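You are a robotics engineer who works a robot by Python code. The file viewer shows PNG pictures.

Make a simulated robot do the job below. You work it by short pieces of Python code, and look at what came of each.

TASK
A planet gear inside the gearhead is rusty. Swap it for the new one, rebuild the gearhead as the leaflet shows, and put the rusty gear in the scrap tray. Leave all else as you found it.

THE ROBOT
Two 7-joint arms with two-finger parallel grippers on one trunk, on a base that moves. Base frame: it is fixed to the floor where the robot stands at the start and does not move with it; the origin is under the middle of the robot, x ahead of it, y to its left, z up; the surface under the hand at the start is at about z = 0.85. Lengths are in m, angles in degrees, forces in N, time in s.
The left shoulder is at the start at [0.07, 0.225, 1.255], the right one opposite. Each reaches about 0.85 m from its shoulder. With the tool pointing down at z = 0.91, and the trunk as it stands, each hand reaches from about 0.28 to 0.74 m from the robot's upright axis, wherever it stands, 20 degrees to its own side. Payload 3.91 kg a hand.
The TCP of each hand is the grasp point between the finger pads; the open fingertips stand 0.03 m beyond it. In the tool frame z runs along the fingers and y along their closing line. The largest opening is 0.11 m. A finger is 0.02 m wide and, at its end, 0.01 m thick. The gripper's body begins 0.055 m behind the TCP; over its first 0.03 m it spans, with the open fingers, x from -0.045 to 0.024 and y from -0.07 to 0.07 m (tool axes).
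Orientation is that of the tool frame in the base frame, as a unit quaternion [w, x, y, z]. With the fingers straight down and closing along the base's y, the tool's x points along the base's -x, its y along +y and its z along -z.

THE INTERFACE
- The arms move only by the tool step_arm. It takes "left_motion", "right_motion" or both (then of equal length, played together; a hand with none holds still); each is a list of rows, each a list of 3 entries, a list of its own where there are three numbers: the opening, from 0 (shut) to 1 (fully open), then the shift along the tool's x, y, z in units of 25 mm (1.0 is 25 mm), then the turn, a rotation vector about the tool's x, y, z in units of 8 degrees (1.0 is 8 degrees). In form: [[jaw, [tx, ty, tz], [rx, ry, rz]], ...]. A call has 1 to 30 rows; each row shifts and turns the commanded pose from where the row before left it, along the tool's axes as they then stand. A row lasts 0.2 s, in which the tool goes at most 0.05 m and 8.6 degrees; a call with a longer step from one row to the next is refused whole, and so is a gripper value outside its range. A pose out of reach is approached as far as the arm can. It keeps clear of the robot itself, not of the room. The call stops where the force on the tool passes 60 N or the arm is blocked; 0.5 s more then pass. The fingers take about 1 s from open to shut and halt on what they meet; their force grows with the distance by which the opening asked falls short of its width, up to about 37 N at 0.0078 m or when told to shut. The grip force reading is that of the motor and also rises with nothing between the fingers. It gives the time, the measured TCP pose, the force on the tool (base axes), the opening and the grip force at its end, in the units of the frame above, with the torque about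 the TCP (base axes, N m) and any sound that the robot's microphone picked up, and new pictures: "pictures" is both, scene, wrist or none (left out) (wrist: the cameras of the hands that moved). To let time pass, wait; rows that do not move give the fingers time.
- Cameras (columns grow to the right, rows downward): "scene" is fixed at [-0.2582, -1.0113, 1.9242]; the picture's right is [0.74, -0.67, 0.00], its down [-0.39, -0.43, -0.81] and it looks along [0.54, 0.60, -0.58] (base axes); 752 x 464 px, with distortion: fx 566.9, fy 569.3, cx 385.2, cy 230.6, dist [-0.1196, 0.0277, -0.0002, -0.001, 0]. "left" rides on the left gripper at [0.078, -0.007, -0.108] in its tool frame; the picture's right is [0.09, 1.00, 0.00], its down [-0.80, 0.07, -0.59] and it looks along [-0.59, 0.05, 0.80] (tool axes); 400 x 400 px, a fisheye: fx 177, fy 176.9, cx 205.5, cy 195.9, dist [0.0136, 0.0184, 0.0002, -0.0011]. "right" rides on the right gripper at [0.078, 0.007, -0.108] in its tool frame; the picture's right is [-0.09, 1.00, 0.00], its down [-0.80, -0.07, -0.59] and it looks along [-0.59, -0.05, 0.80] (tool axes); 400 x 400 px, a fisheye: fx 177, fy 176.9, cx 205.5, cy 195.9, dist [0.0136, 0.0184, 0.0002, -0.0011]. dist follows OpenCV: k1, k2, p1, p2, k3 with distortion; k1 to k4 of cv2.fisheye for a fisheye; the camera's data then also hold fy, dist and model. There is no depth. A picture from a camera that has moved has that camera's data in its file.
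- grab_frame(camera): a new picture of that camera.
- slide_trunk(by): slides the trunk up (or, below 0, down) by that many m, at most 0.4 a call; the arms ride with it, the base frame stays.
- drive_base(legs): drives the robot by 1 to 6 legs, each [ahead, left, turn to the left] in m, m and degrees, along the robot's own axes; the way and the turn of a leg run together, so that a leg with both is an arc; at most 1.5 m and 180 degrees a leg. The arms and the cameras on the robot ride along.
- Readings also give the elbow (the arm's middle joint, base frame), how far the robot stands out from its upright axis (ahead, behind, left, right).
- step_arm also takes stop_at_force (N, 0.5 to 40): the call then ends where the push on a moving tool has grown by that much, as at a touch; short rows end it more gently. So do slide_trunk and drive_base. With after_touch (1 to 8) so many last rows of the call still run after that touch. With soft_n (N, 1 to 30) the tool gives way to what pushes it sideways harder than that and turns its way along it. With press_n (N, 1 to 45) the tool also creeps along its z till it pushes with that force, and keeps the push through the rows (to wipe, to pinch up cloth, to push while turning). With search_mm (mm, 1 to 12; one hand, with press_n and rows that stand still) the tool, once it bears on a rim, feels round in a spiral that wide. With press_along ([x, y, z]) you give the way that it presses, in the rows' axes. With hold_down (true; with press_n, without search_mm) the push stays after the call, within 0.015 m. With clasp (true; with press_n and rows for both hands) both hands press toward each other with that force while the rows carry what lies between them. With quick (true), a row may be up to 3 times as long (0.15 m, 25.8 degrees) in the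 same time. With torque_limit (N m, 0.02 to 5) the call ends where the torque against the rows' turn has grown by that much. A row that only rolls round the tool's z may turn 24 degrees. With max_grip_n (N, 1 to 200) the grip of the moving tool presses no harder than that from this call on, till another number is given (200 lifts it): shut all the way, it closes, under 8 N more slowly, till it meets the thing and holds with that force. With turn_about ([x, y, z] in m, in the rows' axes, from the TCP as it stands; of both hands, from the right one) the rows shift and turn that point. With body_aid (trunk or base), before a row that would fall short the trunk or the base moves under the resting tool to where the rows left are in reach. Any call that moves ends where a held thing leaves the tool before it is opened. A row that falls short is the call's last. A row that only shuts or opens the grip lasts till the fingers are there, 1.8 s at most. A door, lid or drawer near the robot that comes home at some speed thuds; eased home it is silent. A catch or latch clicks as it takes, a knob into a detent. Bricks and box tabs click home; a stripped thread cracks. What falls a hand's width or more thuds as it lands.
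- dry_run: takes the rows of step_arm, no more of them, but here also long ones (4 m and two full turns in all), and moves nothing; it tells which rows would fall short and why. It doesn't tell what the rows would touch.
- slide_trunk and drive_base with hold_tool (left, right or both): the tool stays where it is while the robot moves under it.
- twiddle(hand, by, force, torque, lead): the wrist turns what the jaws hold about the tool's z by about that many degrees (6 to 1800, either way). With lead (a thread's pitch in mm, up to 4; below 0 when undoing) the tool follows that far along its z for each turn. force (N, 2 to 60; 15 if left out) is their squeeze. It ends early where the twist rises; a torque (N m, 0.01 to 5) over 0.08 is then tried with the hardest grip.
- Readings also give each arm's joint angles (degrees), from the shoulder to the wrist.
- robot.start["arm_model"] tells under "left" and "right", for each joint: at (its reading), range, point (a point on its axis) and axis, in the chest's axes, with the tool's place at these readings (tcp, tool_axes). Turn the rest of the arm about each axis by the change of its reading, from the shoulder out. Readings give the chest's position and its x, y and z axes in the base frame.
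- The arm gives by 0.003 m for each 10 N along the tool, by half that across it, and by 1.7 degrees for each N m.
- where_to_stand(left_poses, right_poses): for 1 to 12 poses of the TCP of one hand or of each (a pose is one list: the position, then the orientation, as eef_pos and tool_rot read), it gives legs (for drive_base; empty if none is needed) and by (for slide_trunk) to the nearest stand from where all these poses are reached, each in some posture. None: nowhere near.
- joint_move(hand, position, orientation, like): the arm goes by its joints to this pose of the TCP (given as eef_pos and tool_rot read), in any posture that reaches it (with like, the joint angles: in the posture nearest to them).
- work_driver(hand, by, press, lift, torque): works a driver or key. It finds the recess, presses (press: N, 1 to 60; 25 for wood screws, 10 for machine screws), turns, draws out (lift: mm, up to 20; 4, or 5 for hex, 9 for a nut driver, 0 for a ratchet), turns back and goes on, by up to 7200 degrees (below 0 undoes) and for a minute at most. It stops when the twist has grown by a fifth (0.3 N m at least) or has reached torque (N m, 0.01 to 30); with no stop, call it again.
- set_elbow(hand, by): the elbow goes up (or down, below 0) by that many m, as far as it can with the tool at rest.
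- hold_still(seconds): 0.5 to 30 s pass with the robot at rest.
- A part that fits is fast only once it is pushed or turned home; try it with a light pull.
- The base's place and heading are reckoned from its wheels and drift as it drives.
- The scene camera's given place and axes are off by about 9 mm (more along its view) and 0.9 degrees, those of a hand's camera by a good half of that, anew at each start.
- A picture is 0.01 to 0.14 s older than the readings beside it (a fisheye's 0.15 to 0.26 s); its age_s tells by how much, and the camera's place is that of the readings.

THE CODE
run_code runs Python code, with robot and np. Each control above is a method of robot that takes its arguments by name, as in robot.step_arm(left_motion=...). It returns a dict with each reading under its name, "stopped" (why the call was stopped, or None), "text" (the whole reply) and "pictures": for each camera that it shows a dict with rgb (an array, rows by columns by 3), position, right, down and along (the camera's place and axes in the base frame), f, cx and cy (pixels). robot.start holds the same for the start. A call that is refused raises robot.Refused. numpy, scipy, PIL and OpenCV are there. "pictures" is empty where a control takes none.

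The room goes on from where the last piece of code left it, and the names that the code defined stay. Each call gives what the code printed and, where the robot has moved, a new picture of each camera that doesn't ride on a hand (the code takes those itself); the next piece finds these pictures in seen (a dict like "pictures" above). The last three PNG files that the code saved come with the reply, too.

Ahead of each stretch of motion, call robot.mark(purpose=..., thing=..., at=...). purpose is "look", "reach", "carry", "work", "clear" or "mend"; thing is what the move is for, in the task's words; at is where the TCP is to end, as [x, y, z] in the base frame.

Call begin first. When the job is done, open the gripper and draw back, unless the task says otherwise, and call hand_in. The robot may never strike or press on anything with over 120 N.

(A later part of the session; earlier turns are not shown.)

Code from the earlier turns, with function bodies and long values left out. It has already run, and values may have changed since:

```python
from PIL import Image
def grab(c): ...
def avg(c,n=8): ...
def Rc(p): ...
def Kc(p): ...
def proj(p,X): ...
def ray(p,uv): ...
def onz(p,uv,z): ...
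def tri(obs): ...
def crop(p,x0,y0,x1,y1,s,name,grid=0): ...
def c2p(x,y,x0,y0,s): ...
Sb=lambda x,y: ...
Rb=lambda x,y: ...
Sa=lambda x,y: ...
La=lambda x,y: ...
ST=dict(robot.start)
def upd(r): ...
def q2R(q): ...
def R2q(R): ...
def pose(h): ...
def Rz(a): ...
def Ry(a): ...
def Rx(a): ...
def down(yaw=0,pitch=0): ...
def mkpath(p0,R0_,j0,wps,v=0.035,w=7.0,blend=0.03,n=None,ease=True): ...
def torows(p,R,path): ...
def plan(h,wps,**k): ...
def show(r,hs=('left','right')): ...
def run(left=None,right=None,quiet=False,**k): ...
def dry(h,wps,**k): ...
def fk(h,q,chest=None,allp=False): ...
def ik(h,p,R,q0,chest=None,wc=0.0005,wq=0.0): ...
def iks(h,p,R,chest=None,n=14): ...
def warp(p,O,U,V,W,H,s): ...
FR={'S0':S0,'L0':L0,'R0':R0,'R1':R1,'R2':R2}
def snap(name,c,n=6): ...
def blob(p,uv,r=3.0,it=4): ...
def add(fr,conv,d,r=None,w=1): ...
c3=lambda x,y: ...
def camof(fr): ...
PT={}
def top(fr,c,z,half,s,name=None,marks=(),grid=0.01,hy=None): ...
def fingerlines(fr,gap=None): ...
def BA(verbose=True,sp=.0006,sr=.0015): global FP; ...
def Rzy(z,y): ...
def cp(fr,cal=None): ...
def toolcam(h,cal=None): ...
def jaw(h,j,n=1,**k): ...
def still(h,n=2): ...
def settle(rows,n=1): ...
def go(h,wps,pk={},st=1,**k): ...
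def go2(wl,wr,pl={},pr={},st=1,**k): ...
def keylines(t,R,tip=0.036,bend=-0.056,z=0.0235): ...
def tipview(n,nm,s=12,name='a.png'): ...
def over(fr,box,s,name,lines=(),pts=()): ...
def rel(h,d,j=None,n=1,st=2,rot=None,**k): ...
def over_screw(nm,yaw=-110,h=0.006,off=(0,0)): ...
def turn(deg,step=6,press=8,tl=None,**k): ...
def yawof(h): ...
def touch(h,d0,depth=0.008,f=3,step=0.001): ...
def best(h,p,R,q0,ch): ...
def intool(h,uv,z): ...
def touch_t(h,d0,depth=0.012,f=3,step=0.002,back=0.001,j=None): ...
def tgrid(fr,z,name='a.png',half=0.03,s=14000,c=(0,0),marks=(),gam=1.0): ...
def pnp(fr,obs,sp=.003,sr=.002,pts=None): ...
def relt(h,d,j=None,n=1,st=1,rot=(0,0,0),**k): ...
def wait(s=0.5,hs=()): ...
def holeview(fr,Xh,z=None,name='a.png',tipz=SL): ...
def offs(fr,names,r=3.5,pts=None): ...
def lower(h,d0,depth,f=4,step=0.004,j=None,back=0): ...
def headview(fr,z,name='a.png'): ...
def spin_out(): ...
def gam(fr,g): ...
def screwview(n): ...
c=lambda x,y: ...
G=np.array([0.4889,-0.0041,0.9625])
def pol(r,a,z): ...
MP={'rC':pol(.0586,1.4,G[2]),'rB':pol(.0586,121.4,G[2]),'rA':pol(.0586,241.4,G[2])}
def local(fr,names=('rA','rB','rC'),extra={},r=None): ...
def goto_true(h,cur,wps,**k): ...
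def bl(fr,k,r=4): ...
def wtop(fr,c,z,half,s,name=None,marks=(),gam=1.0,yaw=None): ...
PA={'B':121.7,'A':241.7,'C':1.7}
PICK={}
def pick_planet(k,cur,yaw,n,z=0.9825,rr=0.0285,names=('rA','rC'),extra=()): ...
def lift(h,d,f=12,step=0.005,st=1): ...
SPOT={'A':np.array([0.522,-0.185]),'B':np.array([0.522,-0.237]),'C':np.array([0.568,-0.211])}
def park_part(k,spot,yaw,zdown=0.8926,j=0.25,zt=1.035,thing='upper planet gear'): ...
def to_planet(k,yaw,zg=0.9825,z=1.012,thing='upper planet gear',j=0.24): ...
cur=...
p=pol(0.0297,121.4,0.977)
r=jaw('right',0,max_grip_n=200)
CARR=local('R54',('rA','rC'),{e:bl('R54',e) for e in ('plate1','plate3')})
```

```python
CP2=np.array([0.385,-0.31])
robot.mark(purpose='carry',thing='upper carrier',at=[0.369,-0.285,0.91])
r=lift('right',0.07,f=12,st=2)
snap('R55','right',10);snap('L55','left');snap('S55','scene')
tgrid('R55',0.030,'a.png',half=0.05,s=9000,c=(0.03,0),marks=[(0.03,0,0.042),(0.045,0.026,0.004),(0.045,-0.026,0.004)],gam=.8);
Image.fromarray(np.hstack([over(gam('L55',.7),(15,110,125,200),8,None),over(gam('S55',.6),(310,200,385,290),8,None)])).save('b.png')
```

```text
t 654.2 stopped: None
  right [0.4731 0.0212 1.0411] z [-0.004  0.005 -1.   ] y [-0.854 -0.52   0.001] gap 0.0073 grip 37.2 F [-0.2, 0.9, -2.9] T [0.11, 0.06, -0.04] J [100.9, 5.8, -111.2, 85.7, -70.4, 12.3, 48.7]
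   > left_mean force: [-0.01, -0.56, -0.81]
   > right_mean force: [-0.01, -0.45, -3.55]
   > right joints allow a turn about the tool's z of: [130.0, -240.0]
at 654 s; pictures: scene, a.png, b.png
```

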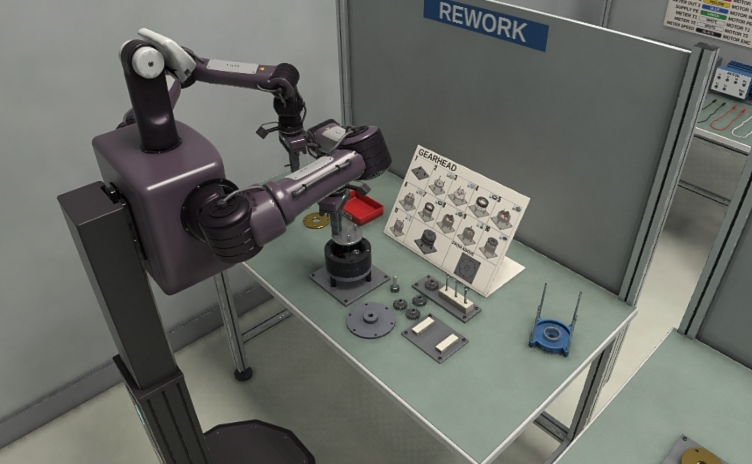

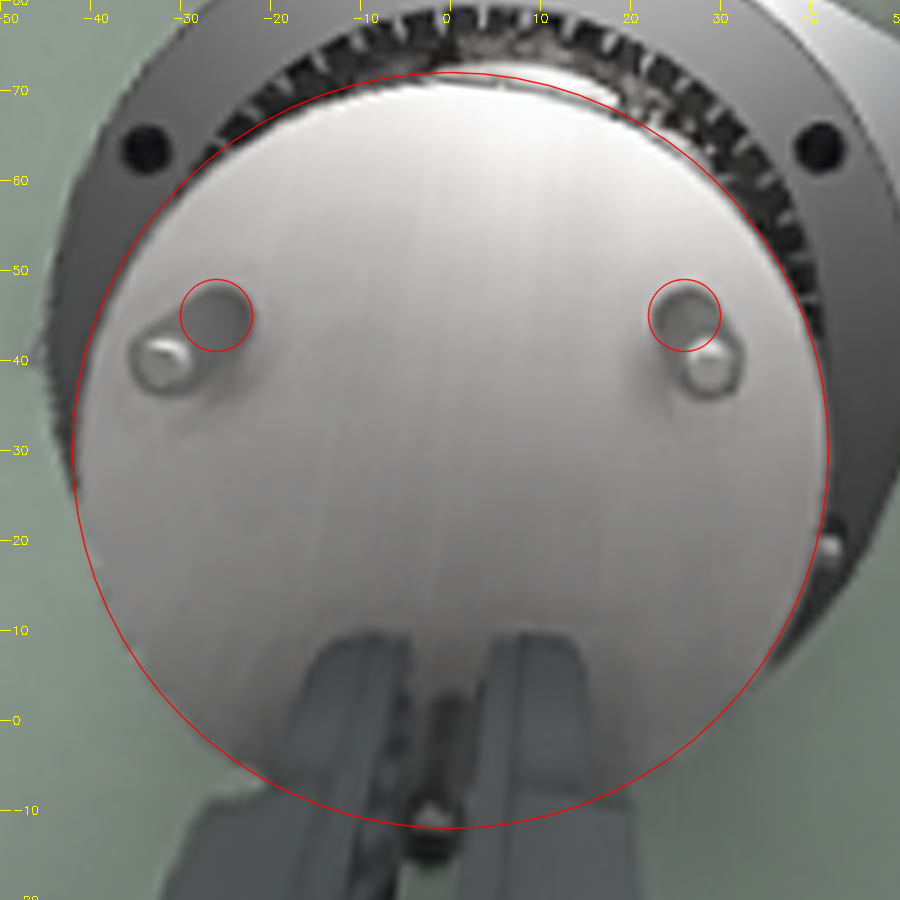

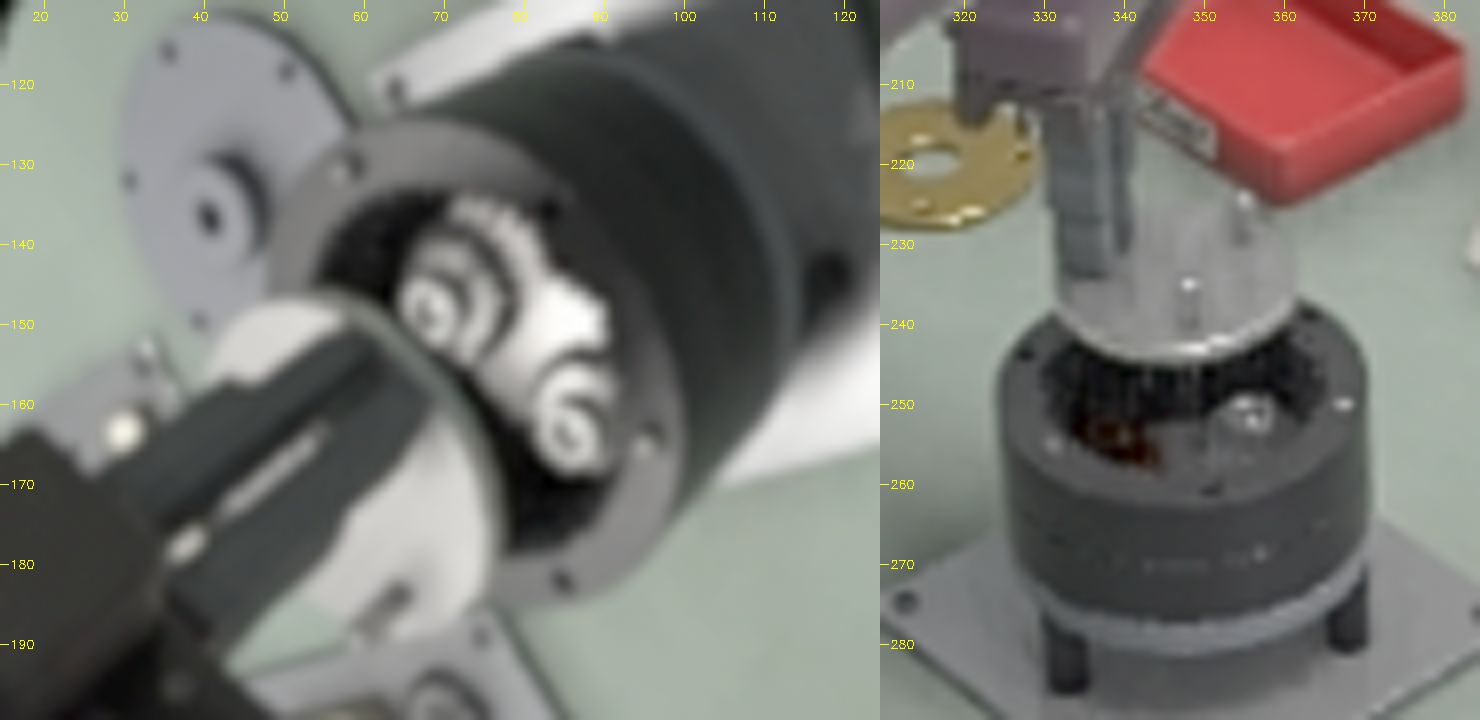

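```python
t,R=pose('right');CY2=121.3;p=np.r_[CP2,0]-down(CY2).apply([0.0293,0,0])
r=go('right',[(t+[0,-0.01,0.012],R,0),([0.42,-0.15,1.05],down(CY2),0),([p[0],p[1],1.0],down(CY2),0),([p[0],p[1],0.925],down(CY2),0)],pk=dict(v=0.03,blend=0.04),st=0,quiet=True)
r=lower('right',[0,0,0.002],0.026,f=3,step=0.0025)
snap('R56','right',10);snap('S56','scene')
a=tgrid('R56',0.030,None,half=0.05,s=7000,c=(0.03,0),marks=[(0.03,0,0.042),(0.045,0.026,0.004),(0.045,-0.026,0.004)],gam=.8);
u=proj(cp('S56'),np.r_[CP2,0.87]).round().astype(int)
Image.fromarray(np.hstack([a,over(gam('S56',.7),(u[0]-35,u[1]-40,u[0]+35,u[1]+30),10,None)])).save('a.png')
```

```text
t 660.4 stopped: stopped in row 10 (right hand): the force on the tool changed by as much as was asked; the commanded pose now lies on the row's line, as far along as the tool got
  right [ 0.3696 -0.2859  0.9088] z [ 0.006 -0.001 -1.   ] y [-0.854 -0.52  -0.005] gap 0.0074 grip 36.9 F [0.2, 0.3, -0.7] T [0.06, 0.07, -0.03] J [91.7, 60.7, -128.7, 112.3, -54.5, -12.9, 16.0]
   > right joints allow a turn about the tool's z of: [160.0, -190.0]
   > stopped in row 10 (right hand): the force on the tool changed by as much as was asked; the commanded pose now lies on the row's line, as far along as the tool got
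at 660 s; pictures: scene, a.png
```

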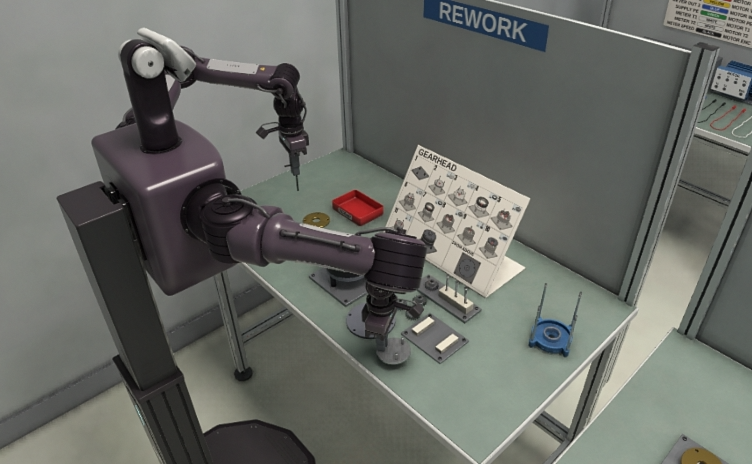

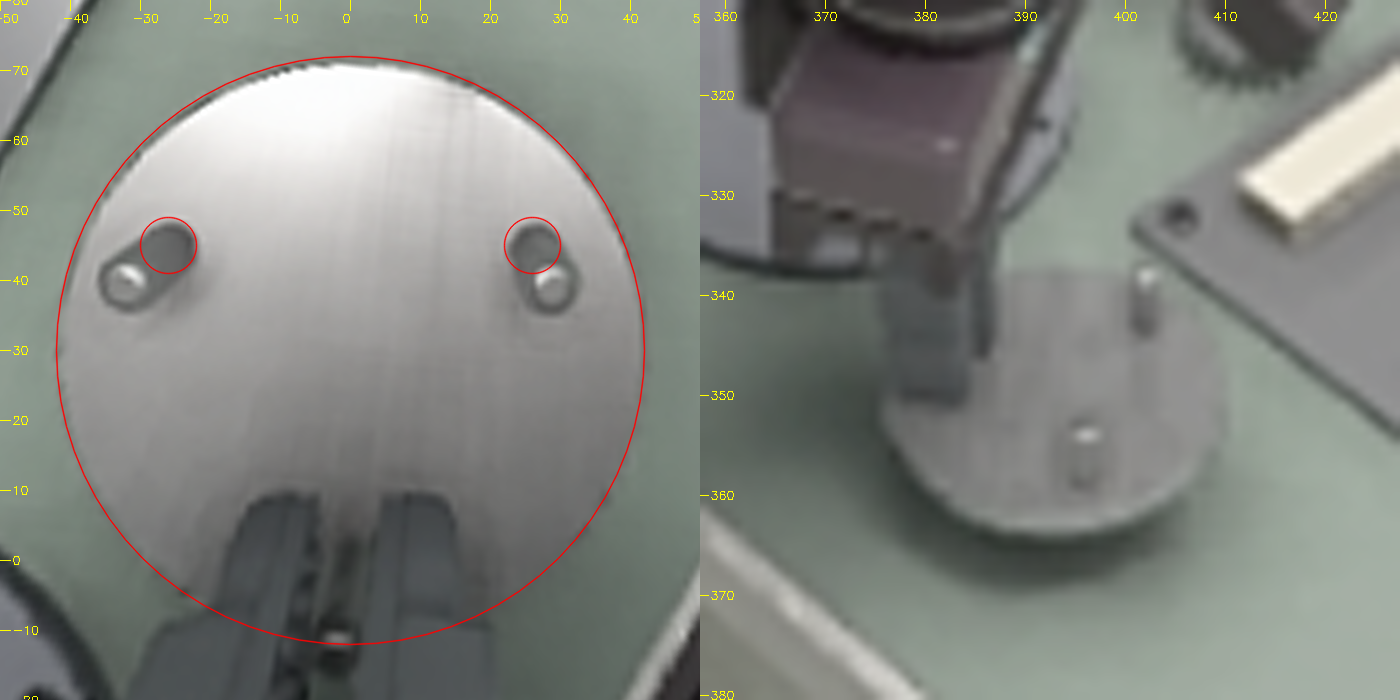

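```python
CARRP=pose('right')
robot.mark(purpose='clear',thing='upper carrier',at=(pose('right')[0]+[0,0,0.05]).tolist())
r=jaw('right',0.2,quiet=True);snap('R57','right')
t,R=pose('right');p=pol(0.026,121.4,1.0)
robot.mark(purpose='reach',thing='rusty planet gear',at=pol(0.026,121.4,0.954).tolist())
r=go('right',[([t[0],t[1],0.98],R,0.2),([0.43,-0.12,1.03],down(121.4),0.22),(p+[0,0,0.028],down(121.4),0.22),(p,down(121.4),0.22)],pk=dict(blend=0.03),st=0);wait()
snap('R58','right',12);snap('S58','scene')
cur=local('R58',('rA','rC'),{e:bl('R58',e) for e in ('plate1','plate3')});print(cur[0])
mk=[tuple(pol(.03,a,0)[:2]) for a in (1.4,121.4,241.4)]
wtop('R58',G,0.931,0.055,9000,'a.png',mk+[m+(0.009,) for m in mk],0.6)
over(gam('R58',.6),(130,70,280,235),6,'b.png');
```

```text
t 665.8 stopped: None
  right [0.4751 0.0174 0.9983] z [ 0. -0. -1.] y [-0.854 -0.52   0.   ] gap 0.0236 grip 0.0 F [-0.6, 0.5, -0.1] T [0.02, 0.02, -0.04] J [93.2, 5.5, -111.3, 81.4, -69.5, 6.0, 45.2]
   > right joints allow a turn about the tool's z of: [130.0, -240.0]
R58 d(mm,mrad) [ 2.3  0.3 -1.3  0.3 -0.2  0.3] res [ 0.  -0.   0.  -0.   0.   0.  -0.1  0.1]
[0.47734281 0.01741887 0.99696458]
at 666 s; pictures: scene, a.png, b.png
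```

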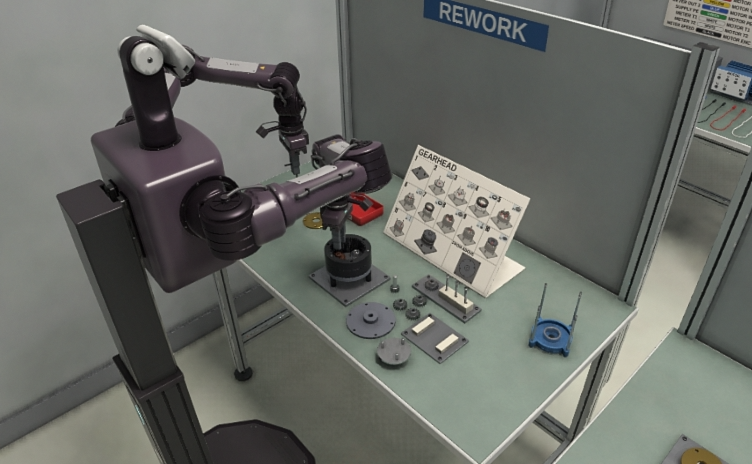

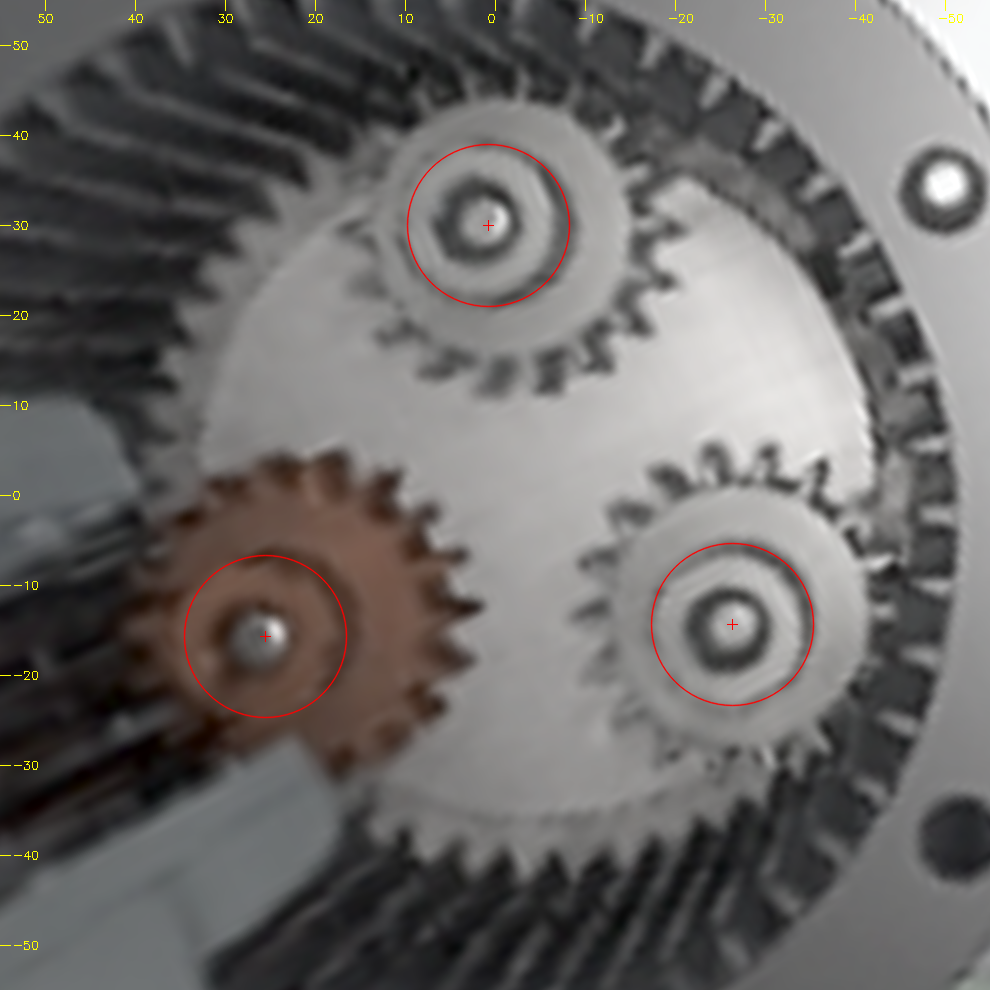

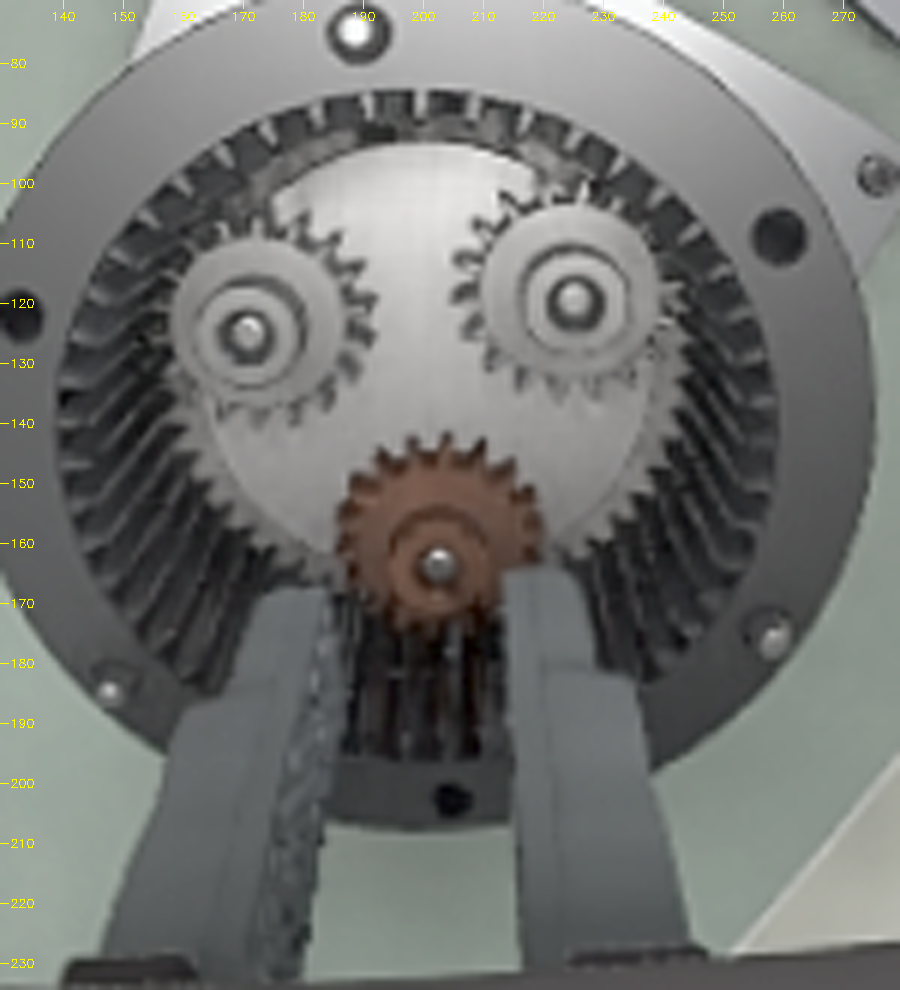

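```python
tc=toolcam('right')
def onx(uv,x):
    v=ray(tc,uv)[0];return tc['position']+v*((x-tc['position'][0])/v[0])
for uv in [(224,164.5),(226.5,170),(228.3,180.5),(235,182),(238,197),(240.5,210),(244,227),(214,165),(217,227),(161.5,186),(157.5,197),(147,228),(168,185)]:
    print(uv,(onx(uv,0.0095)*1000).round(1))
print(FR['R58']['gap'])
```

```text
(224, 164.5) [ 9.5 21.6 28.7]
(226.5, 170) [ 9.5 22.8 18.7]
(228.3, 180.5) [ 9.5 22.6  2.8]
(235, 182) [ 9.5 27.1  0.3]
(238, 197) [  9.5  26.7 -17.2]
(240.5, 210) [  9.5  26.4 -29.5]
(244, 227) [  9.5  26.4 -42.8]
(214, 165) [ 9.5 13.2 29.1]
(217, 227) [  9.5  12.6 -41.4]
(161.5, 186) [  9.5 -26.2   2.3]
(157.5, 197) [  9.5 -26.1 -11.2]
(147, 228) [  9.5 -25.8 -39.9]
(168, 185) [  9.5 -21.3   3. ]
0.0236
at 666 s; pictures: none, as the robot has not moved
```

```python
p=pol(0.0255,121.5,0.9545)
r=goto_true('right',cur,[(p+[0,0,0.036],down(121.5),0.21),(p,down(121.5),0.21)],pk=dict(v=0.006,blend=0.002,ease=False),st=1,stop_at_force=5)
if not r['stopped']:
    r=jaw('right',0,max_grip_n=25);wait()
    snap('R59','right',12);PICK['rust']=local('R59',('rA','rC'),{e:bl('R59',e) for e in ('plate1',)});print(PICK['rust'][0],p,yawof('right'))
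    robot.mark(purpose='carry',thing='rusty planet gear',at=[0.385,0.13,0.893])
    r=lift('right',0.062,f=10,st=2)
    snap('R60','right',12)
    Image.fromarray(np.hstack([over(gam('R59',.7),(150,120,250,230),7,None),over(gam('R60',.7),(150,120,250,230),7,None)])).save('a.png')
```

```text
t 668.5 stopped: None
  right [0.4747 0.0177 0.957 ] z [ 0.003  0.001 -1.   ] y [-0.854 -0.52  -0.003] gap 0.0236 grip 0.1 F [0.6, -0.4, 1.6] T [-0.02, -0.01, -0.01] J [88.7, 4.1, -113.8, 78.0, -66.1, 3.2, 43.6]
   > right joints allow a turn about the tool's z of: [140.0, -240.0]
t 669.5 stopped: None
  right [0.4749 0.0178 0.957 ] z [ 0.003  0.001 -1.   ] y [-0.854 -0.52  -0.003] gap 0.0164 grip 21.6 F [-0.4, 0.5, 2.2] T [0.02, -0.04, 0.03] J [88.7, 4.2, -113.8, 77.9, -66.1, 3.3, 43.5]
   > left_mean force: [0.05, -0.03, -0.14]
   > right_mean force: [0.68, 0.21, 2.07]
   > right joints allow a turn about the tool's z of: [140.0, -240.0]
R59 d(mm,mrad) [ 0.7 -0.7 -1.9 -0.7 -0.2  0.4] res [-0.   0.1  0.  -0.   0.1 -0.2]
[0.4755895  0.01711163 0.95514321] [0.47557629 0.01764232 0.9545    ] 121.3
t 673.2 stopped: None
  right [0.4752 0.0178 1.0195] z [ 0. -0. -1.] y [-0.854 -0.52   0.   ] gap 0.0164 grip 21.7 F [0.0, 0.1, -1.3] T [0.02, 0.0, -0.01] J [95.8, 6.0, -110.2, 83.4, -71.1, 7.7, 46.4]
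   > left_mean force: [-0.05, -0.39, -0.43]
   > right_mean force: [-0.82, 0.26, -0.8]
   > right joints allow a turn about the tool's z of: [130.0, -240.0]
at 673 s; pictures: scene, a.png
```

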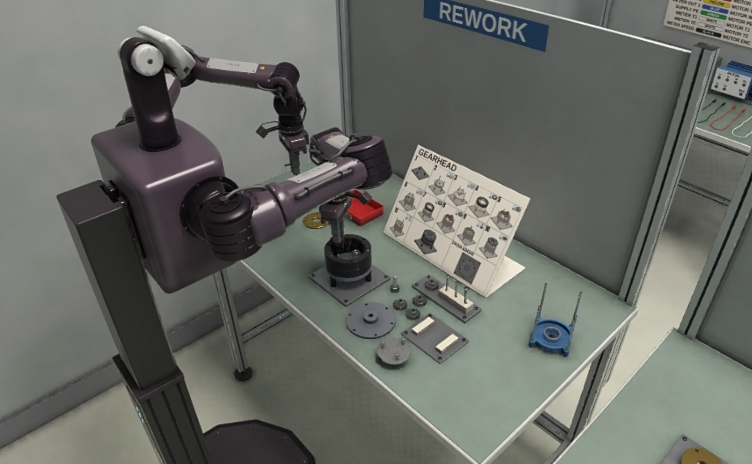

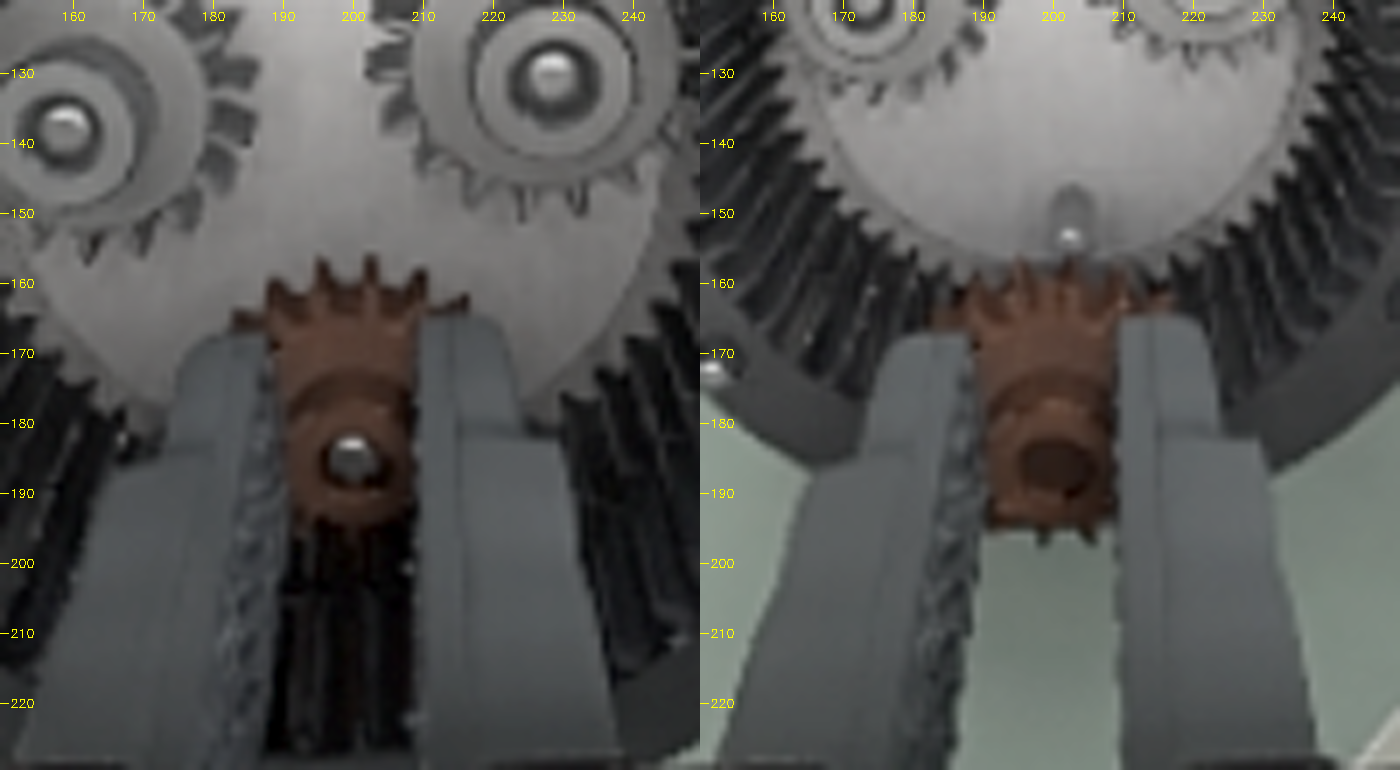

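```python
SPOT['rust']=np.array([0.38,0.135])
t,R=pose('right');s_=SPOT['rust']
d=dry('right',[([t[0],t[1],1.03],R,0),([s_[0],s_[1],1.025],down(100),0),([s_[0],s_[1],0.89],down(100),0)])
if 'every row' in d['text']:
    ok=park_part('rust',s_,100,zdown=0.893,zt=1.03,thing='rusty planet gear')
# new gear from earlier pictures
print(tri([(cp('R37'),c2p(426,287,110,110,8)),(cp('R3'),c3(806,400)),(cp('R2'),c3(352,168)),(cp('R0'),Rb(531,533))]))
```

```text
right 10 every row is in reach
t 677.2 stopped: stopped in row 6 (right hand): the force on the tool changed by as much as was asked; the commanded pose now lies on the row's line, as far along as the tool got
  right [0.3785 0.1334 0.8932] z [-0.001 -0.002 -1.   ] y [-0.984 -0.18   0.002] gap 0.0164 grip 21.6 F [-0.4, -1.1, -0.1] T [-0.01, -0.01, -0.01] J [78.1, -16.4, -116.7, 67.6, -64.2, -2.2, 75.9]
   > right joints allow a turn about the tool's z of: [110.0, -50.0]
   > stopped in row 6 (right hand): the force on the tool changed by as much as was asked; the commanded pose now lies on the row's line, as far along as the tool got
(array([ 0.63434622, -0.1952583 ,  0.8785881 ]), [array([-0.8 , -0.62]), array([-1.71,  0.04]), array([-0.11, -0.75]), array([0.28, 0.6 ])])
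at 678 s; pictures: scene
```

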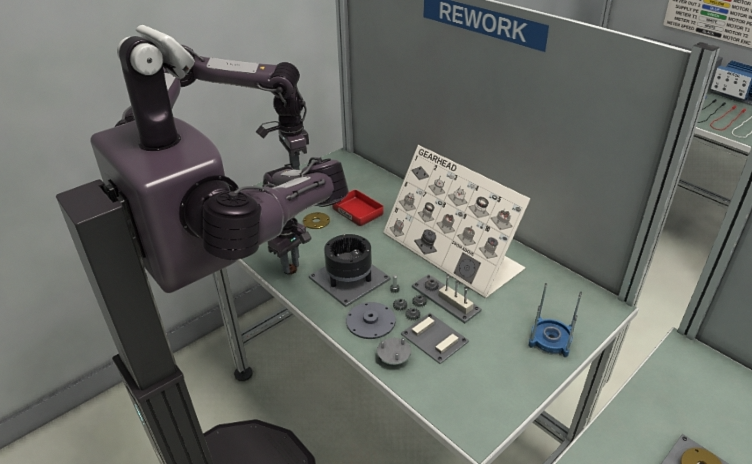

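```python
NG=np.array([0.634,-0.196]);t,R=pose('right')
p=np.r_[NG,0.93]-down(121.5).apply([-0.0045,0,0])
robot.mark(purpose='reach',thing='new planet gear',at=[p[0],p[1],0.9015])
w=[([t[0],t[1],1.025],down(105),0.25),([0.56,-0.10,1.03],down(121.5),0.3),(p+[0,0,0.04],down(121.5),0.3),(p,down(121.5),0.3)]
d=dry('right',w)
if 'every row' in d['text']:
    r=go('right',w,pk=dict(blend=0.035),st=0);wait()
    snap('R61','right',12);over(gam('R61',.7),(130,100,280,235),6,'b.png',pts=[PT[k] for k in ('gp1','gp2','h1','h2')])
    t,R=pose('right');print(R.inv().apply(np.r_[NG,0.879]-t))
    Image.fromarray(np.hstack([tgrid('R61',t[2]-0.879,None,half=0.025,s=14000,c=(0,0),gam=.7),tgrid('R61',t[2]-0.871,None,half=0.025,s=14000,c=(0,0),gam=.7)])).save('a.png')
```

```text
right 19 every row is in reach
t 683.1 stopped: None
  right [ 0.6343 -0.2007  0.9287] z [ 0.002 -0.001 -1.   ] y [-0.856 -0.516 -0.001] gap 0.0329 grip 0.0 F [0.3, 0.1, 0.6] T [0.0, -0.01, 0.03] J [84.3, 10.6, -124.6, 38.2, -61.4, 23.1, 4.4]
   > right joints allow a turn about the tool's z of: [200.0, -190.0]
[-0.00383459 -0.00213441  0.04939261]
at 684 s; pictures: scene, b.png, a.png
```

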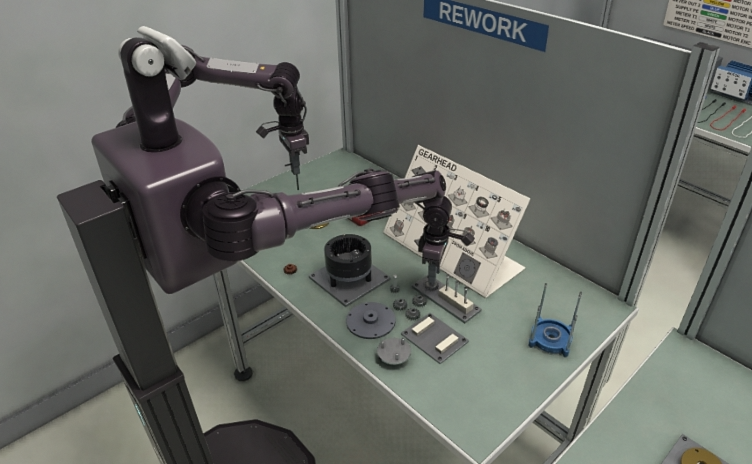

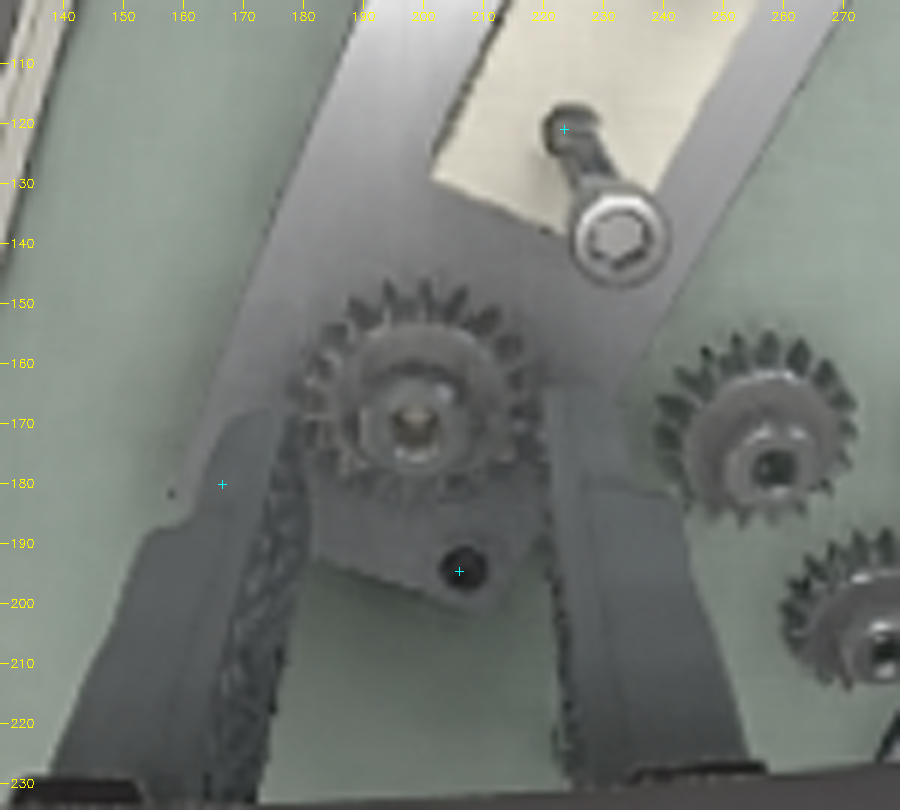

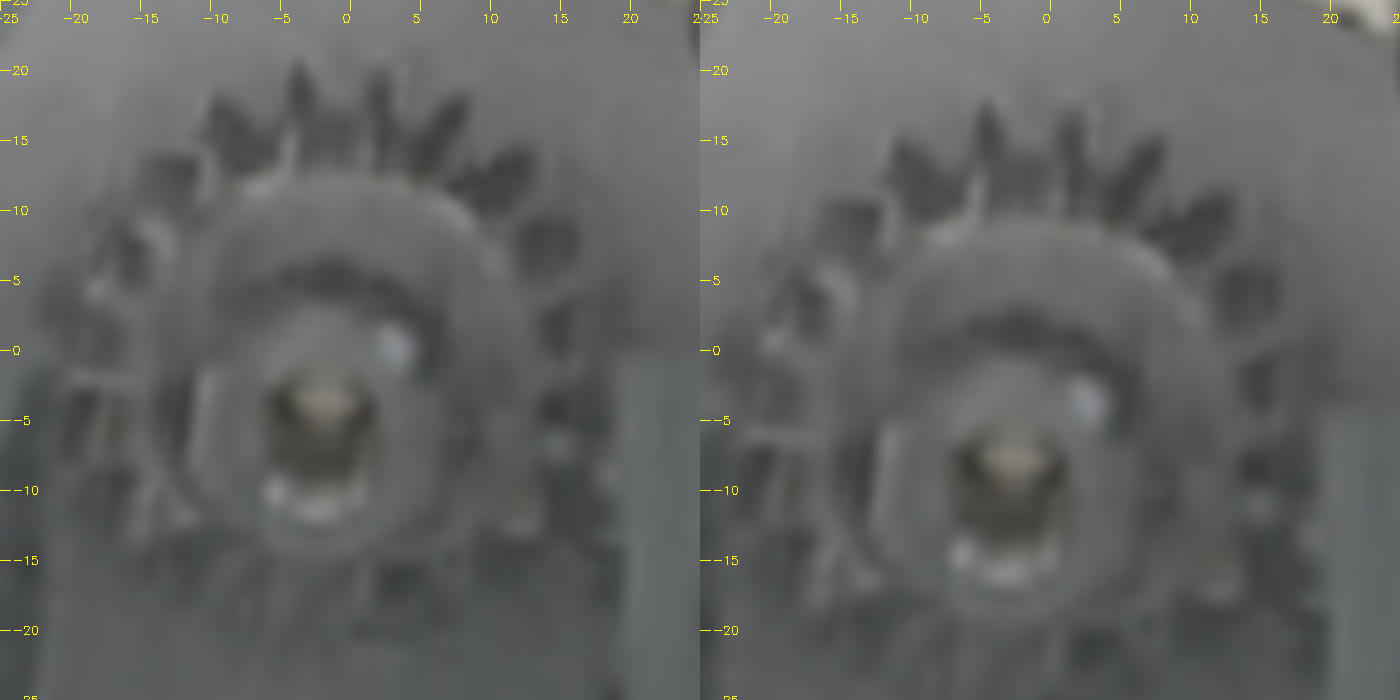

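```python
def phase(fr,c,zb,tips):
    P=np.array([intool('right',u,zb) for u in tips]);d=P[:,:2]-np.array(c)
    a=np.degrees(np.arctan2(d[:,1],d[:,0]));print(fr,'r',(np.hypot(*d.T)*1000).round(1),'a',a.round(1))
    return np.degrees(np.angle(np.exp(1j*np.radians(a*18)).mean()))/18
print(intool('right',c2p(352,459,150,120,7),0.0225),intool('right',c2p(1057-700,467,150,120,7),0.0225))
Image.fromarray(np.hstack([over(gam('R59',.7),(178,148,222,200),16,None),over(gam('R61',.7),(178,138,222,190),16,None)])).save('a.png')
```

```text
[-5.28522040e-03 -6.31658466e-05  2.25000000e-02] [-0.0064992   0.00041866  0.0225    ]
at 684 s; pictures: a.png
```

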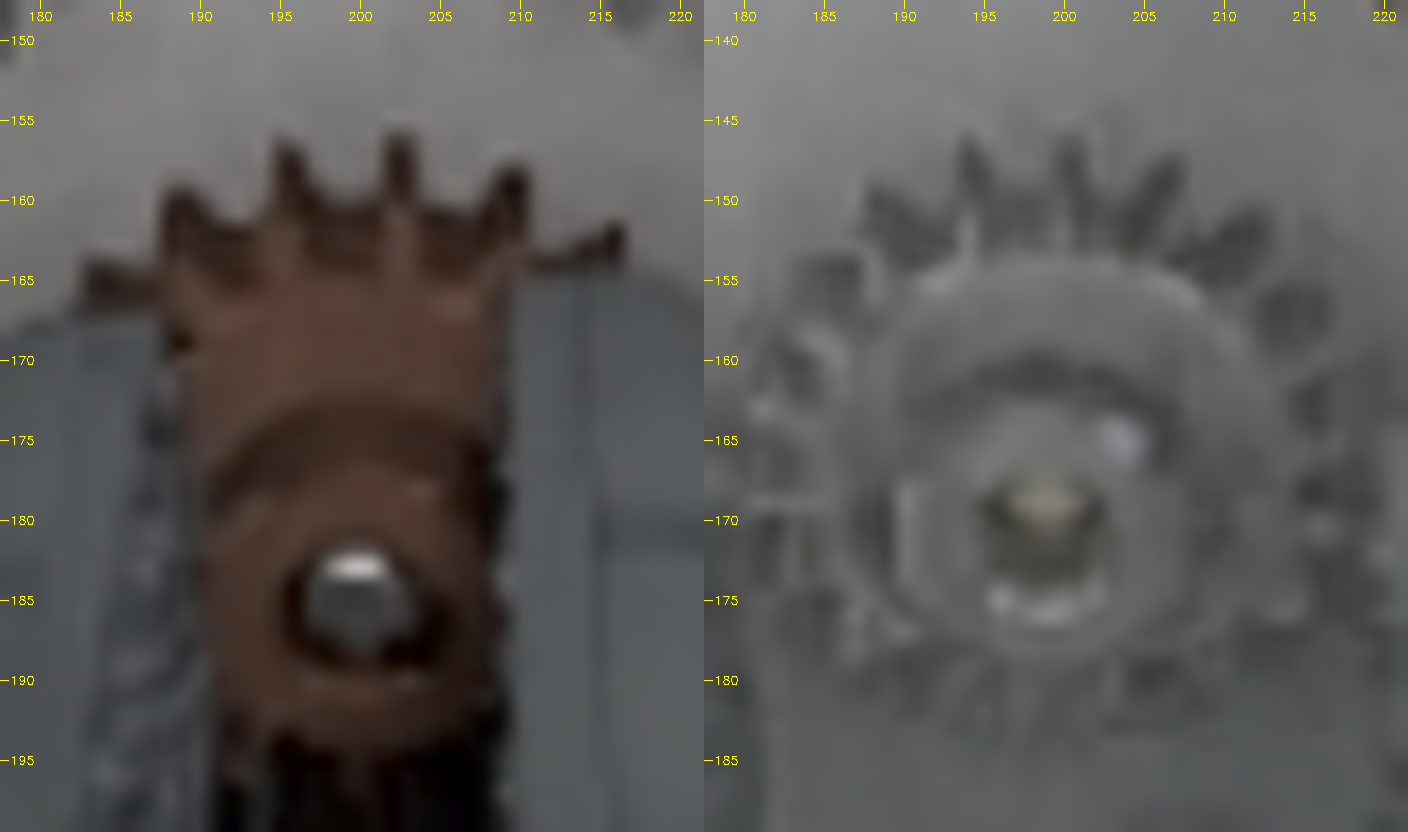

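```python
cr=intool('right',(199.9,185.6),0.0225)[:2];cn=intool('right',(198.6,171.0),0.0497)[:2];print(cr,cn)
ph_r=phase('R59',cr,0.0405,[(183.1,164.1),(188.5,159.5),(195.2,156.4),(202.6,155.9),(209.9,157.9),(216.2,161.6)])
ph_n=phase('R61',cn,0.0677,[(183.2,153.9),(188.0,149.3),(193.9,146.0),(200.5,145.8),(207.1,147.4),(212.3,150.7)])
print(ph_r,ph_n)
```

```text
[-5.75139552e-03 -7.78120555e-05] [-0.00603504 -0.00236099]
R59 r [19.6 19.4 19.8 19.8 19.8 20.1] a [-48.2 -27.8  -7.9  11.3  30.9  50.4]
R61 r [20.  19.7 20.3 19.9 19.9 19.9] a [-51.7 -30.2  -9.6   9.7  29.9  48.8]
-8.550169135288446 9.491347507681754
at 684 s; pictures: none, as the robot has not moved
```

```python
t,R=pose('right');R2_=down(yawof('right')+1.3);hub=t+R.apply([cn[0],cn[1],0.0497])
p=hub-R2_.apply([-0.0048,0,0.0228])
r=go('right',[(p+[0,0,0.014],R2_,0.24),(p,R2_,0.23)],pk=dict(v=0.01,blend=0.005),st=0)
r=jaw('right',0,max_grip_n=30)
assert 0.014<ST['right_finger_gap']<0.019
robot.mark(purpose='carry',thing='new planet gear',at=pol(0.0255,121.5,0.955).tolist())
r=lift('right',0.024,f=10,st=2)
snap('R62','right',12)
Image.fromarray(np.hstack([over(gam('R59',.7),(178,148,222,200),16,None),over(gam('R62',.7),(178,148,222,200),16,None)])).save('a.png')
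```

```text
t 684.7 stopped: None
  right [ 0.6366 -0.1987  0.9027] z [ 0.003  0.005 -1.   ] y [-0.845 -0.535 -0.005] gap 0.0261 grip 0.1 F [0.5, -0.6, 0.9] T [-0.01, -0.04, 0.02] J [80.0, 6.7, -127.3, 30.5, -58.7, 26.2, 2.4]
   > right joints allow a turn about the tool's z of: [180.0, -190.0]
t 686.1 stopped: None
  right [ 0.6361 -0.1987  0.9026] z [ 0.004 -0.002 -1.   ] y [-0.843 -0.538 -0.002] gap 0.0167 grip 26.2 F [-1.7, -1.1, -0.6] T [-0.03, 0.1, 0.03] J [80.1, 6.7, -127.2, 30.9, -58.8, 25.6, 2.5]
   > left_mean force: [-0.43, -0.02, -0.05]
   > right_mean force: [-0.84, -0.7, 0.51]
   > right joints allow a turn about the tool's z of: [180.0, -190.0]
t 687.9 stopped: None
  right [ 0.635  -0.1973  0.9261] z [ 0.004 -0.    -1.   ] y [-0.842 -0.539 -0.004] gap 0.0167 grip 26.5 F [1.6, -0.2, -0.6] T [-0.01, -0.01, 0.0] J [83.9, 10.3, -124.4, 37.9, -61.0, 22.7, 3.2]
   > left_mean force: [0.1, -0.13, -0.12]
   > right_mean force: [0.15, 0.13, -0.79]
   > right joints allow a turn about the tool's z of: [200.0, -190.0]
at 688 s; pictures: scene, a.png
```

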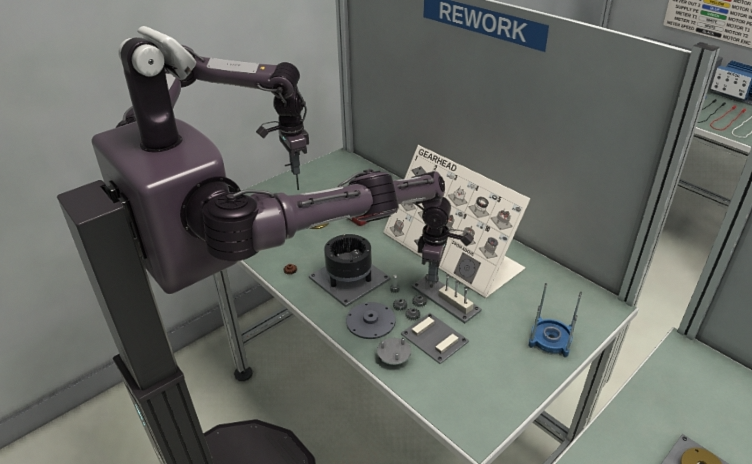

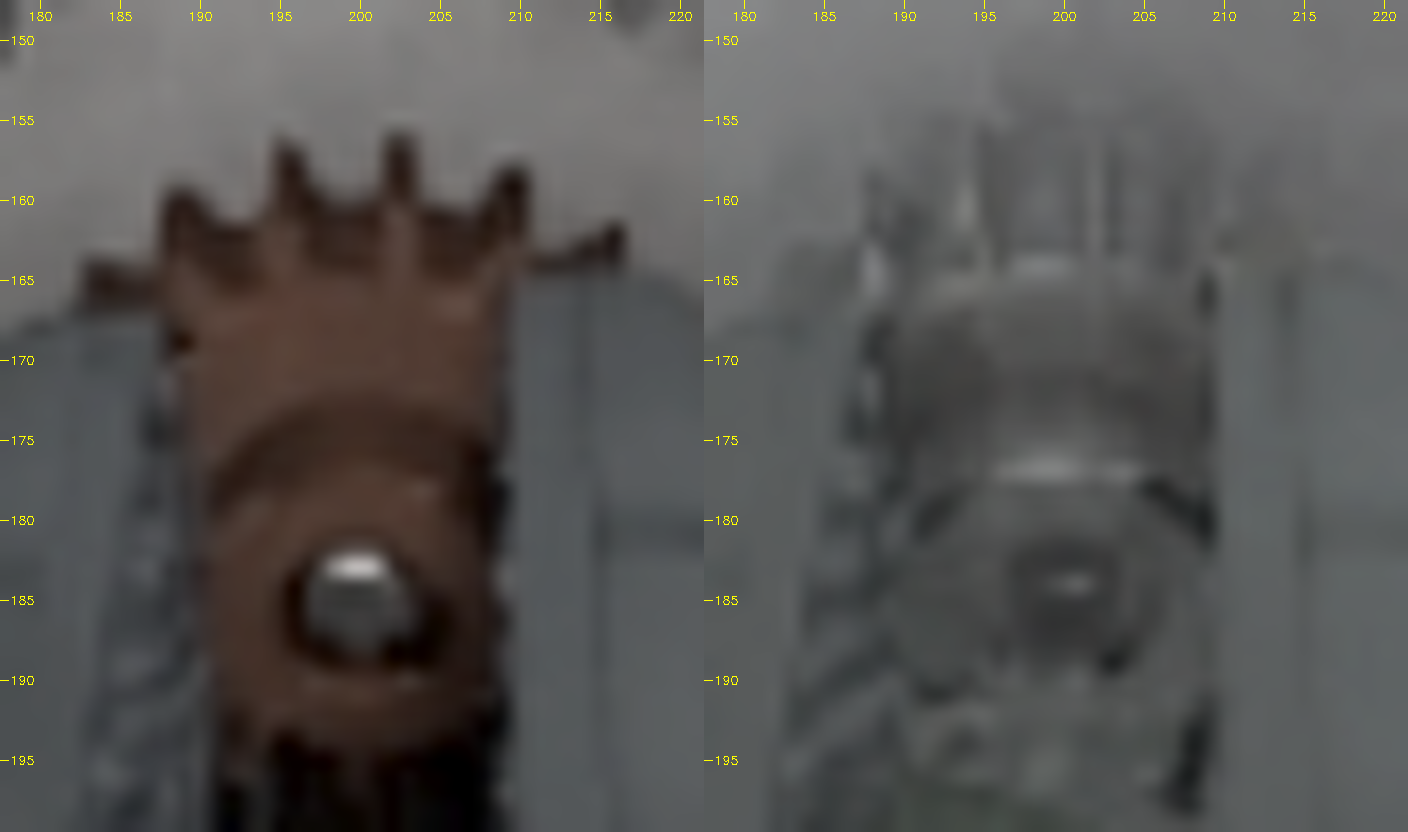

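```python
t,R=pose('right');TN=pol(0.0256,121.9,1.012);YN=121.0
r=go('right',[([t[0],t[1],1.03],R,0),(TN+[0.01,-0.015,0.02],down(YN),0),(TN,down(YN),0)],pk=dict(blend=0.03),st=0);wait()
snap('R63','right',12);cur=local('R63',('rA','rC'),{e:bl('R63',e) for e in ('plate1','plate3')});print(cur[0],TN)
def yawR(R):
    y=R.as_matrix()[:,1];return round(float(np.degrees(np.arctan2(-y[0],y[1]))),2)
print(yawR(cur[1]))
mk=[tuple(pol(.03,a,0)[:2]) for a in (1.4,121.4,241.4)]
wtop('R63',G,0.932,0.055,8000,'b.png',mk+[m+(0.009,) for m in mk],0.6)
Image.fromarray(np.hstack([over(gam('R60',.7),(178,140,222,200),14,None),over(gam('R63',.7),(178,140,222,200),14,None)])).save('a.png')
```

```text
t 691.7 stopped: None
  right [0.4756 0.0172 1.0116] z [-0.003  0.006 -1.   ] y [-0.857 -0.515 -0.001] gap 0.0167 grip 25.9 F [-0.2, 0.6, -1.0] T [0.02, -0.01, 0.01] J [95.6, 6.1, -111.1, 83.0, -69.8, 8.0, 46.4]
   > right joints allow a turn about the tool's z of: [130.0, -240.0]
R63 d(mm,mrad) [ 1.8 -0.1  0.1 -0.   0.1 -0.8] res [-0.   0.1 -0.  -0.1  0.   0.1 -0.  -0.1]
[0.47741924 0.01695164 1.01168282] [0.47537198 0.01763368 1.012     ]
120.98
at 692 s; pictures: scene, b.png, a.png
```

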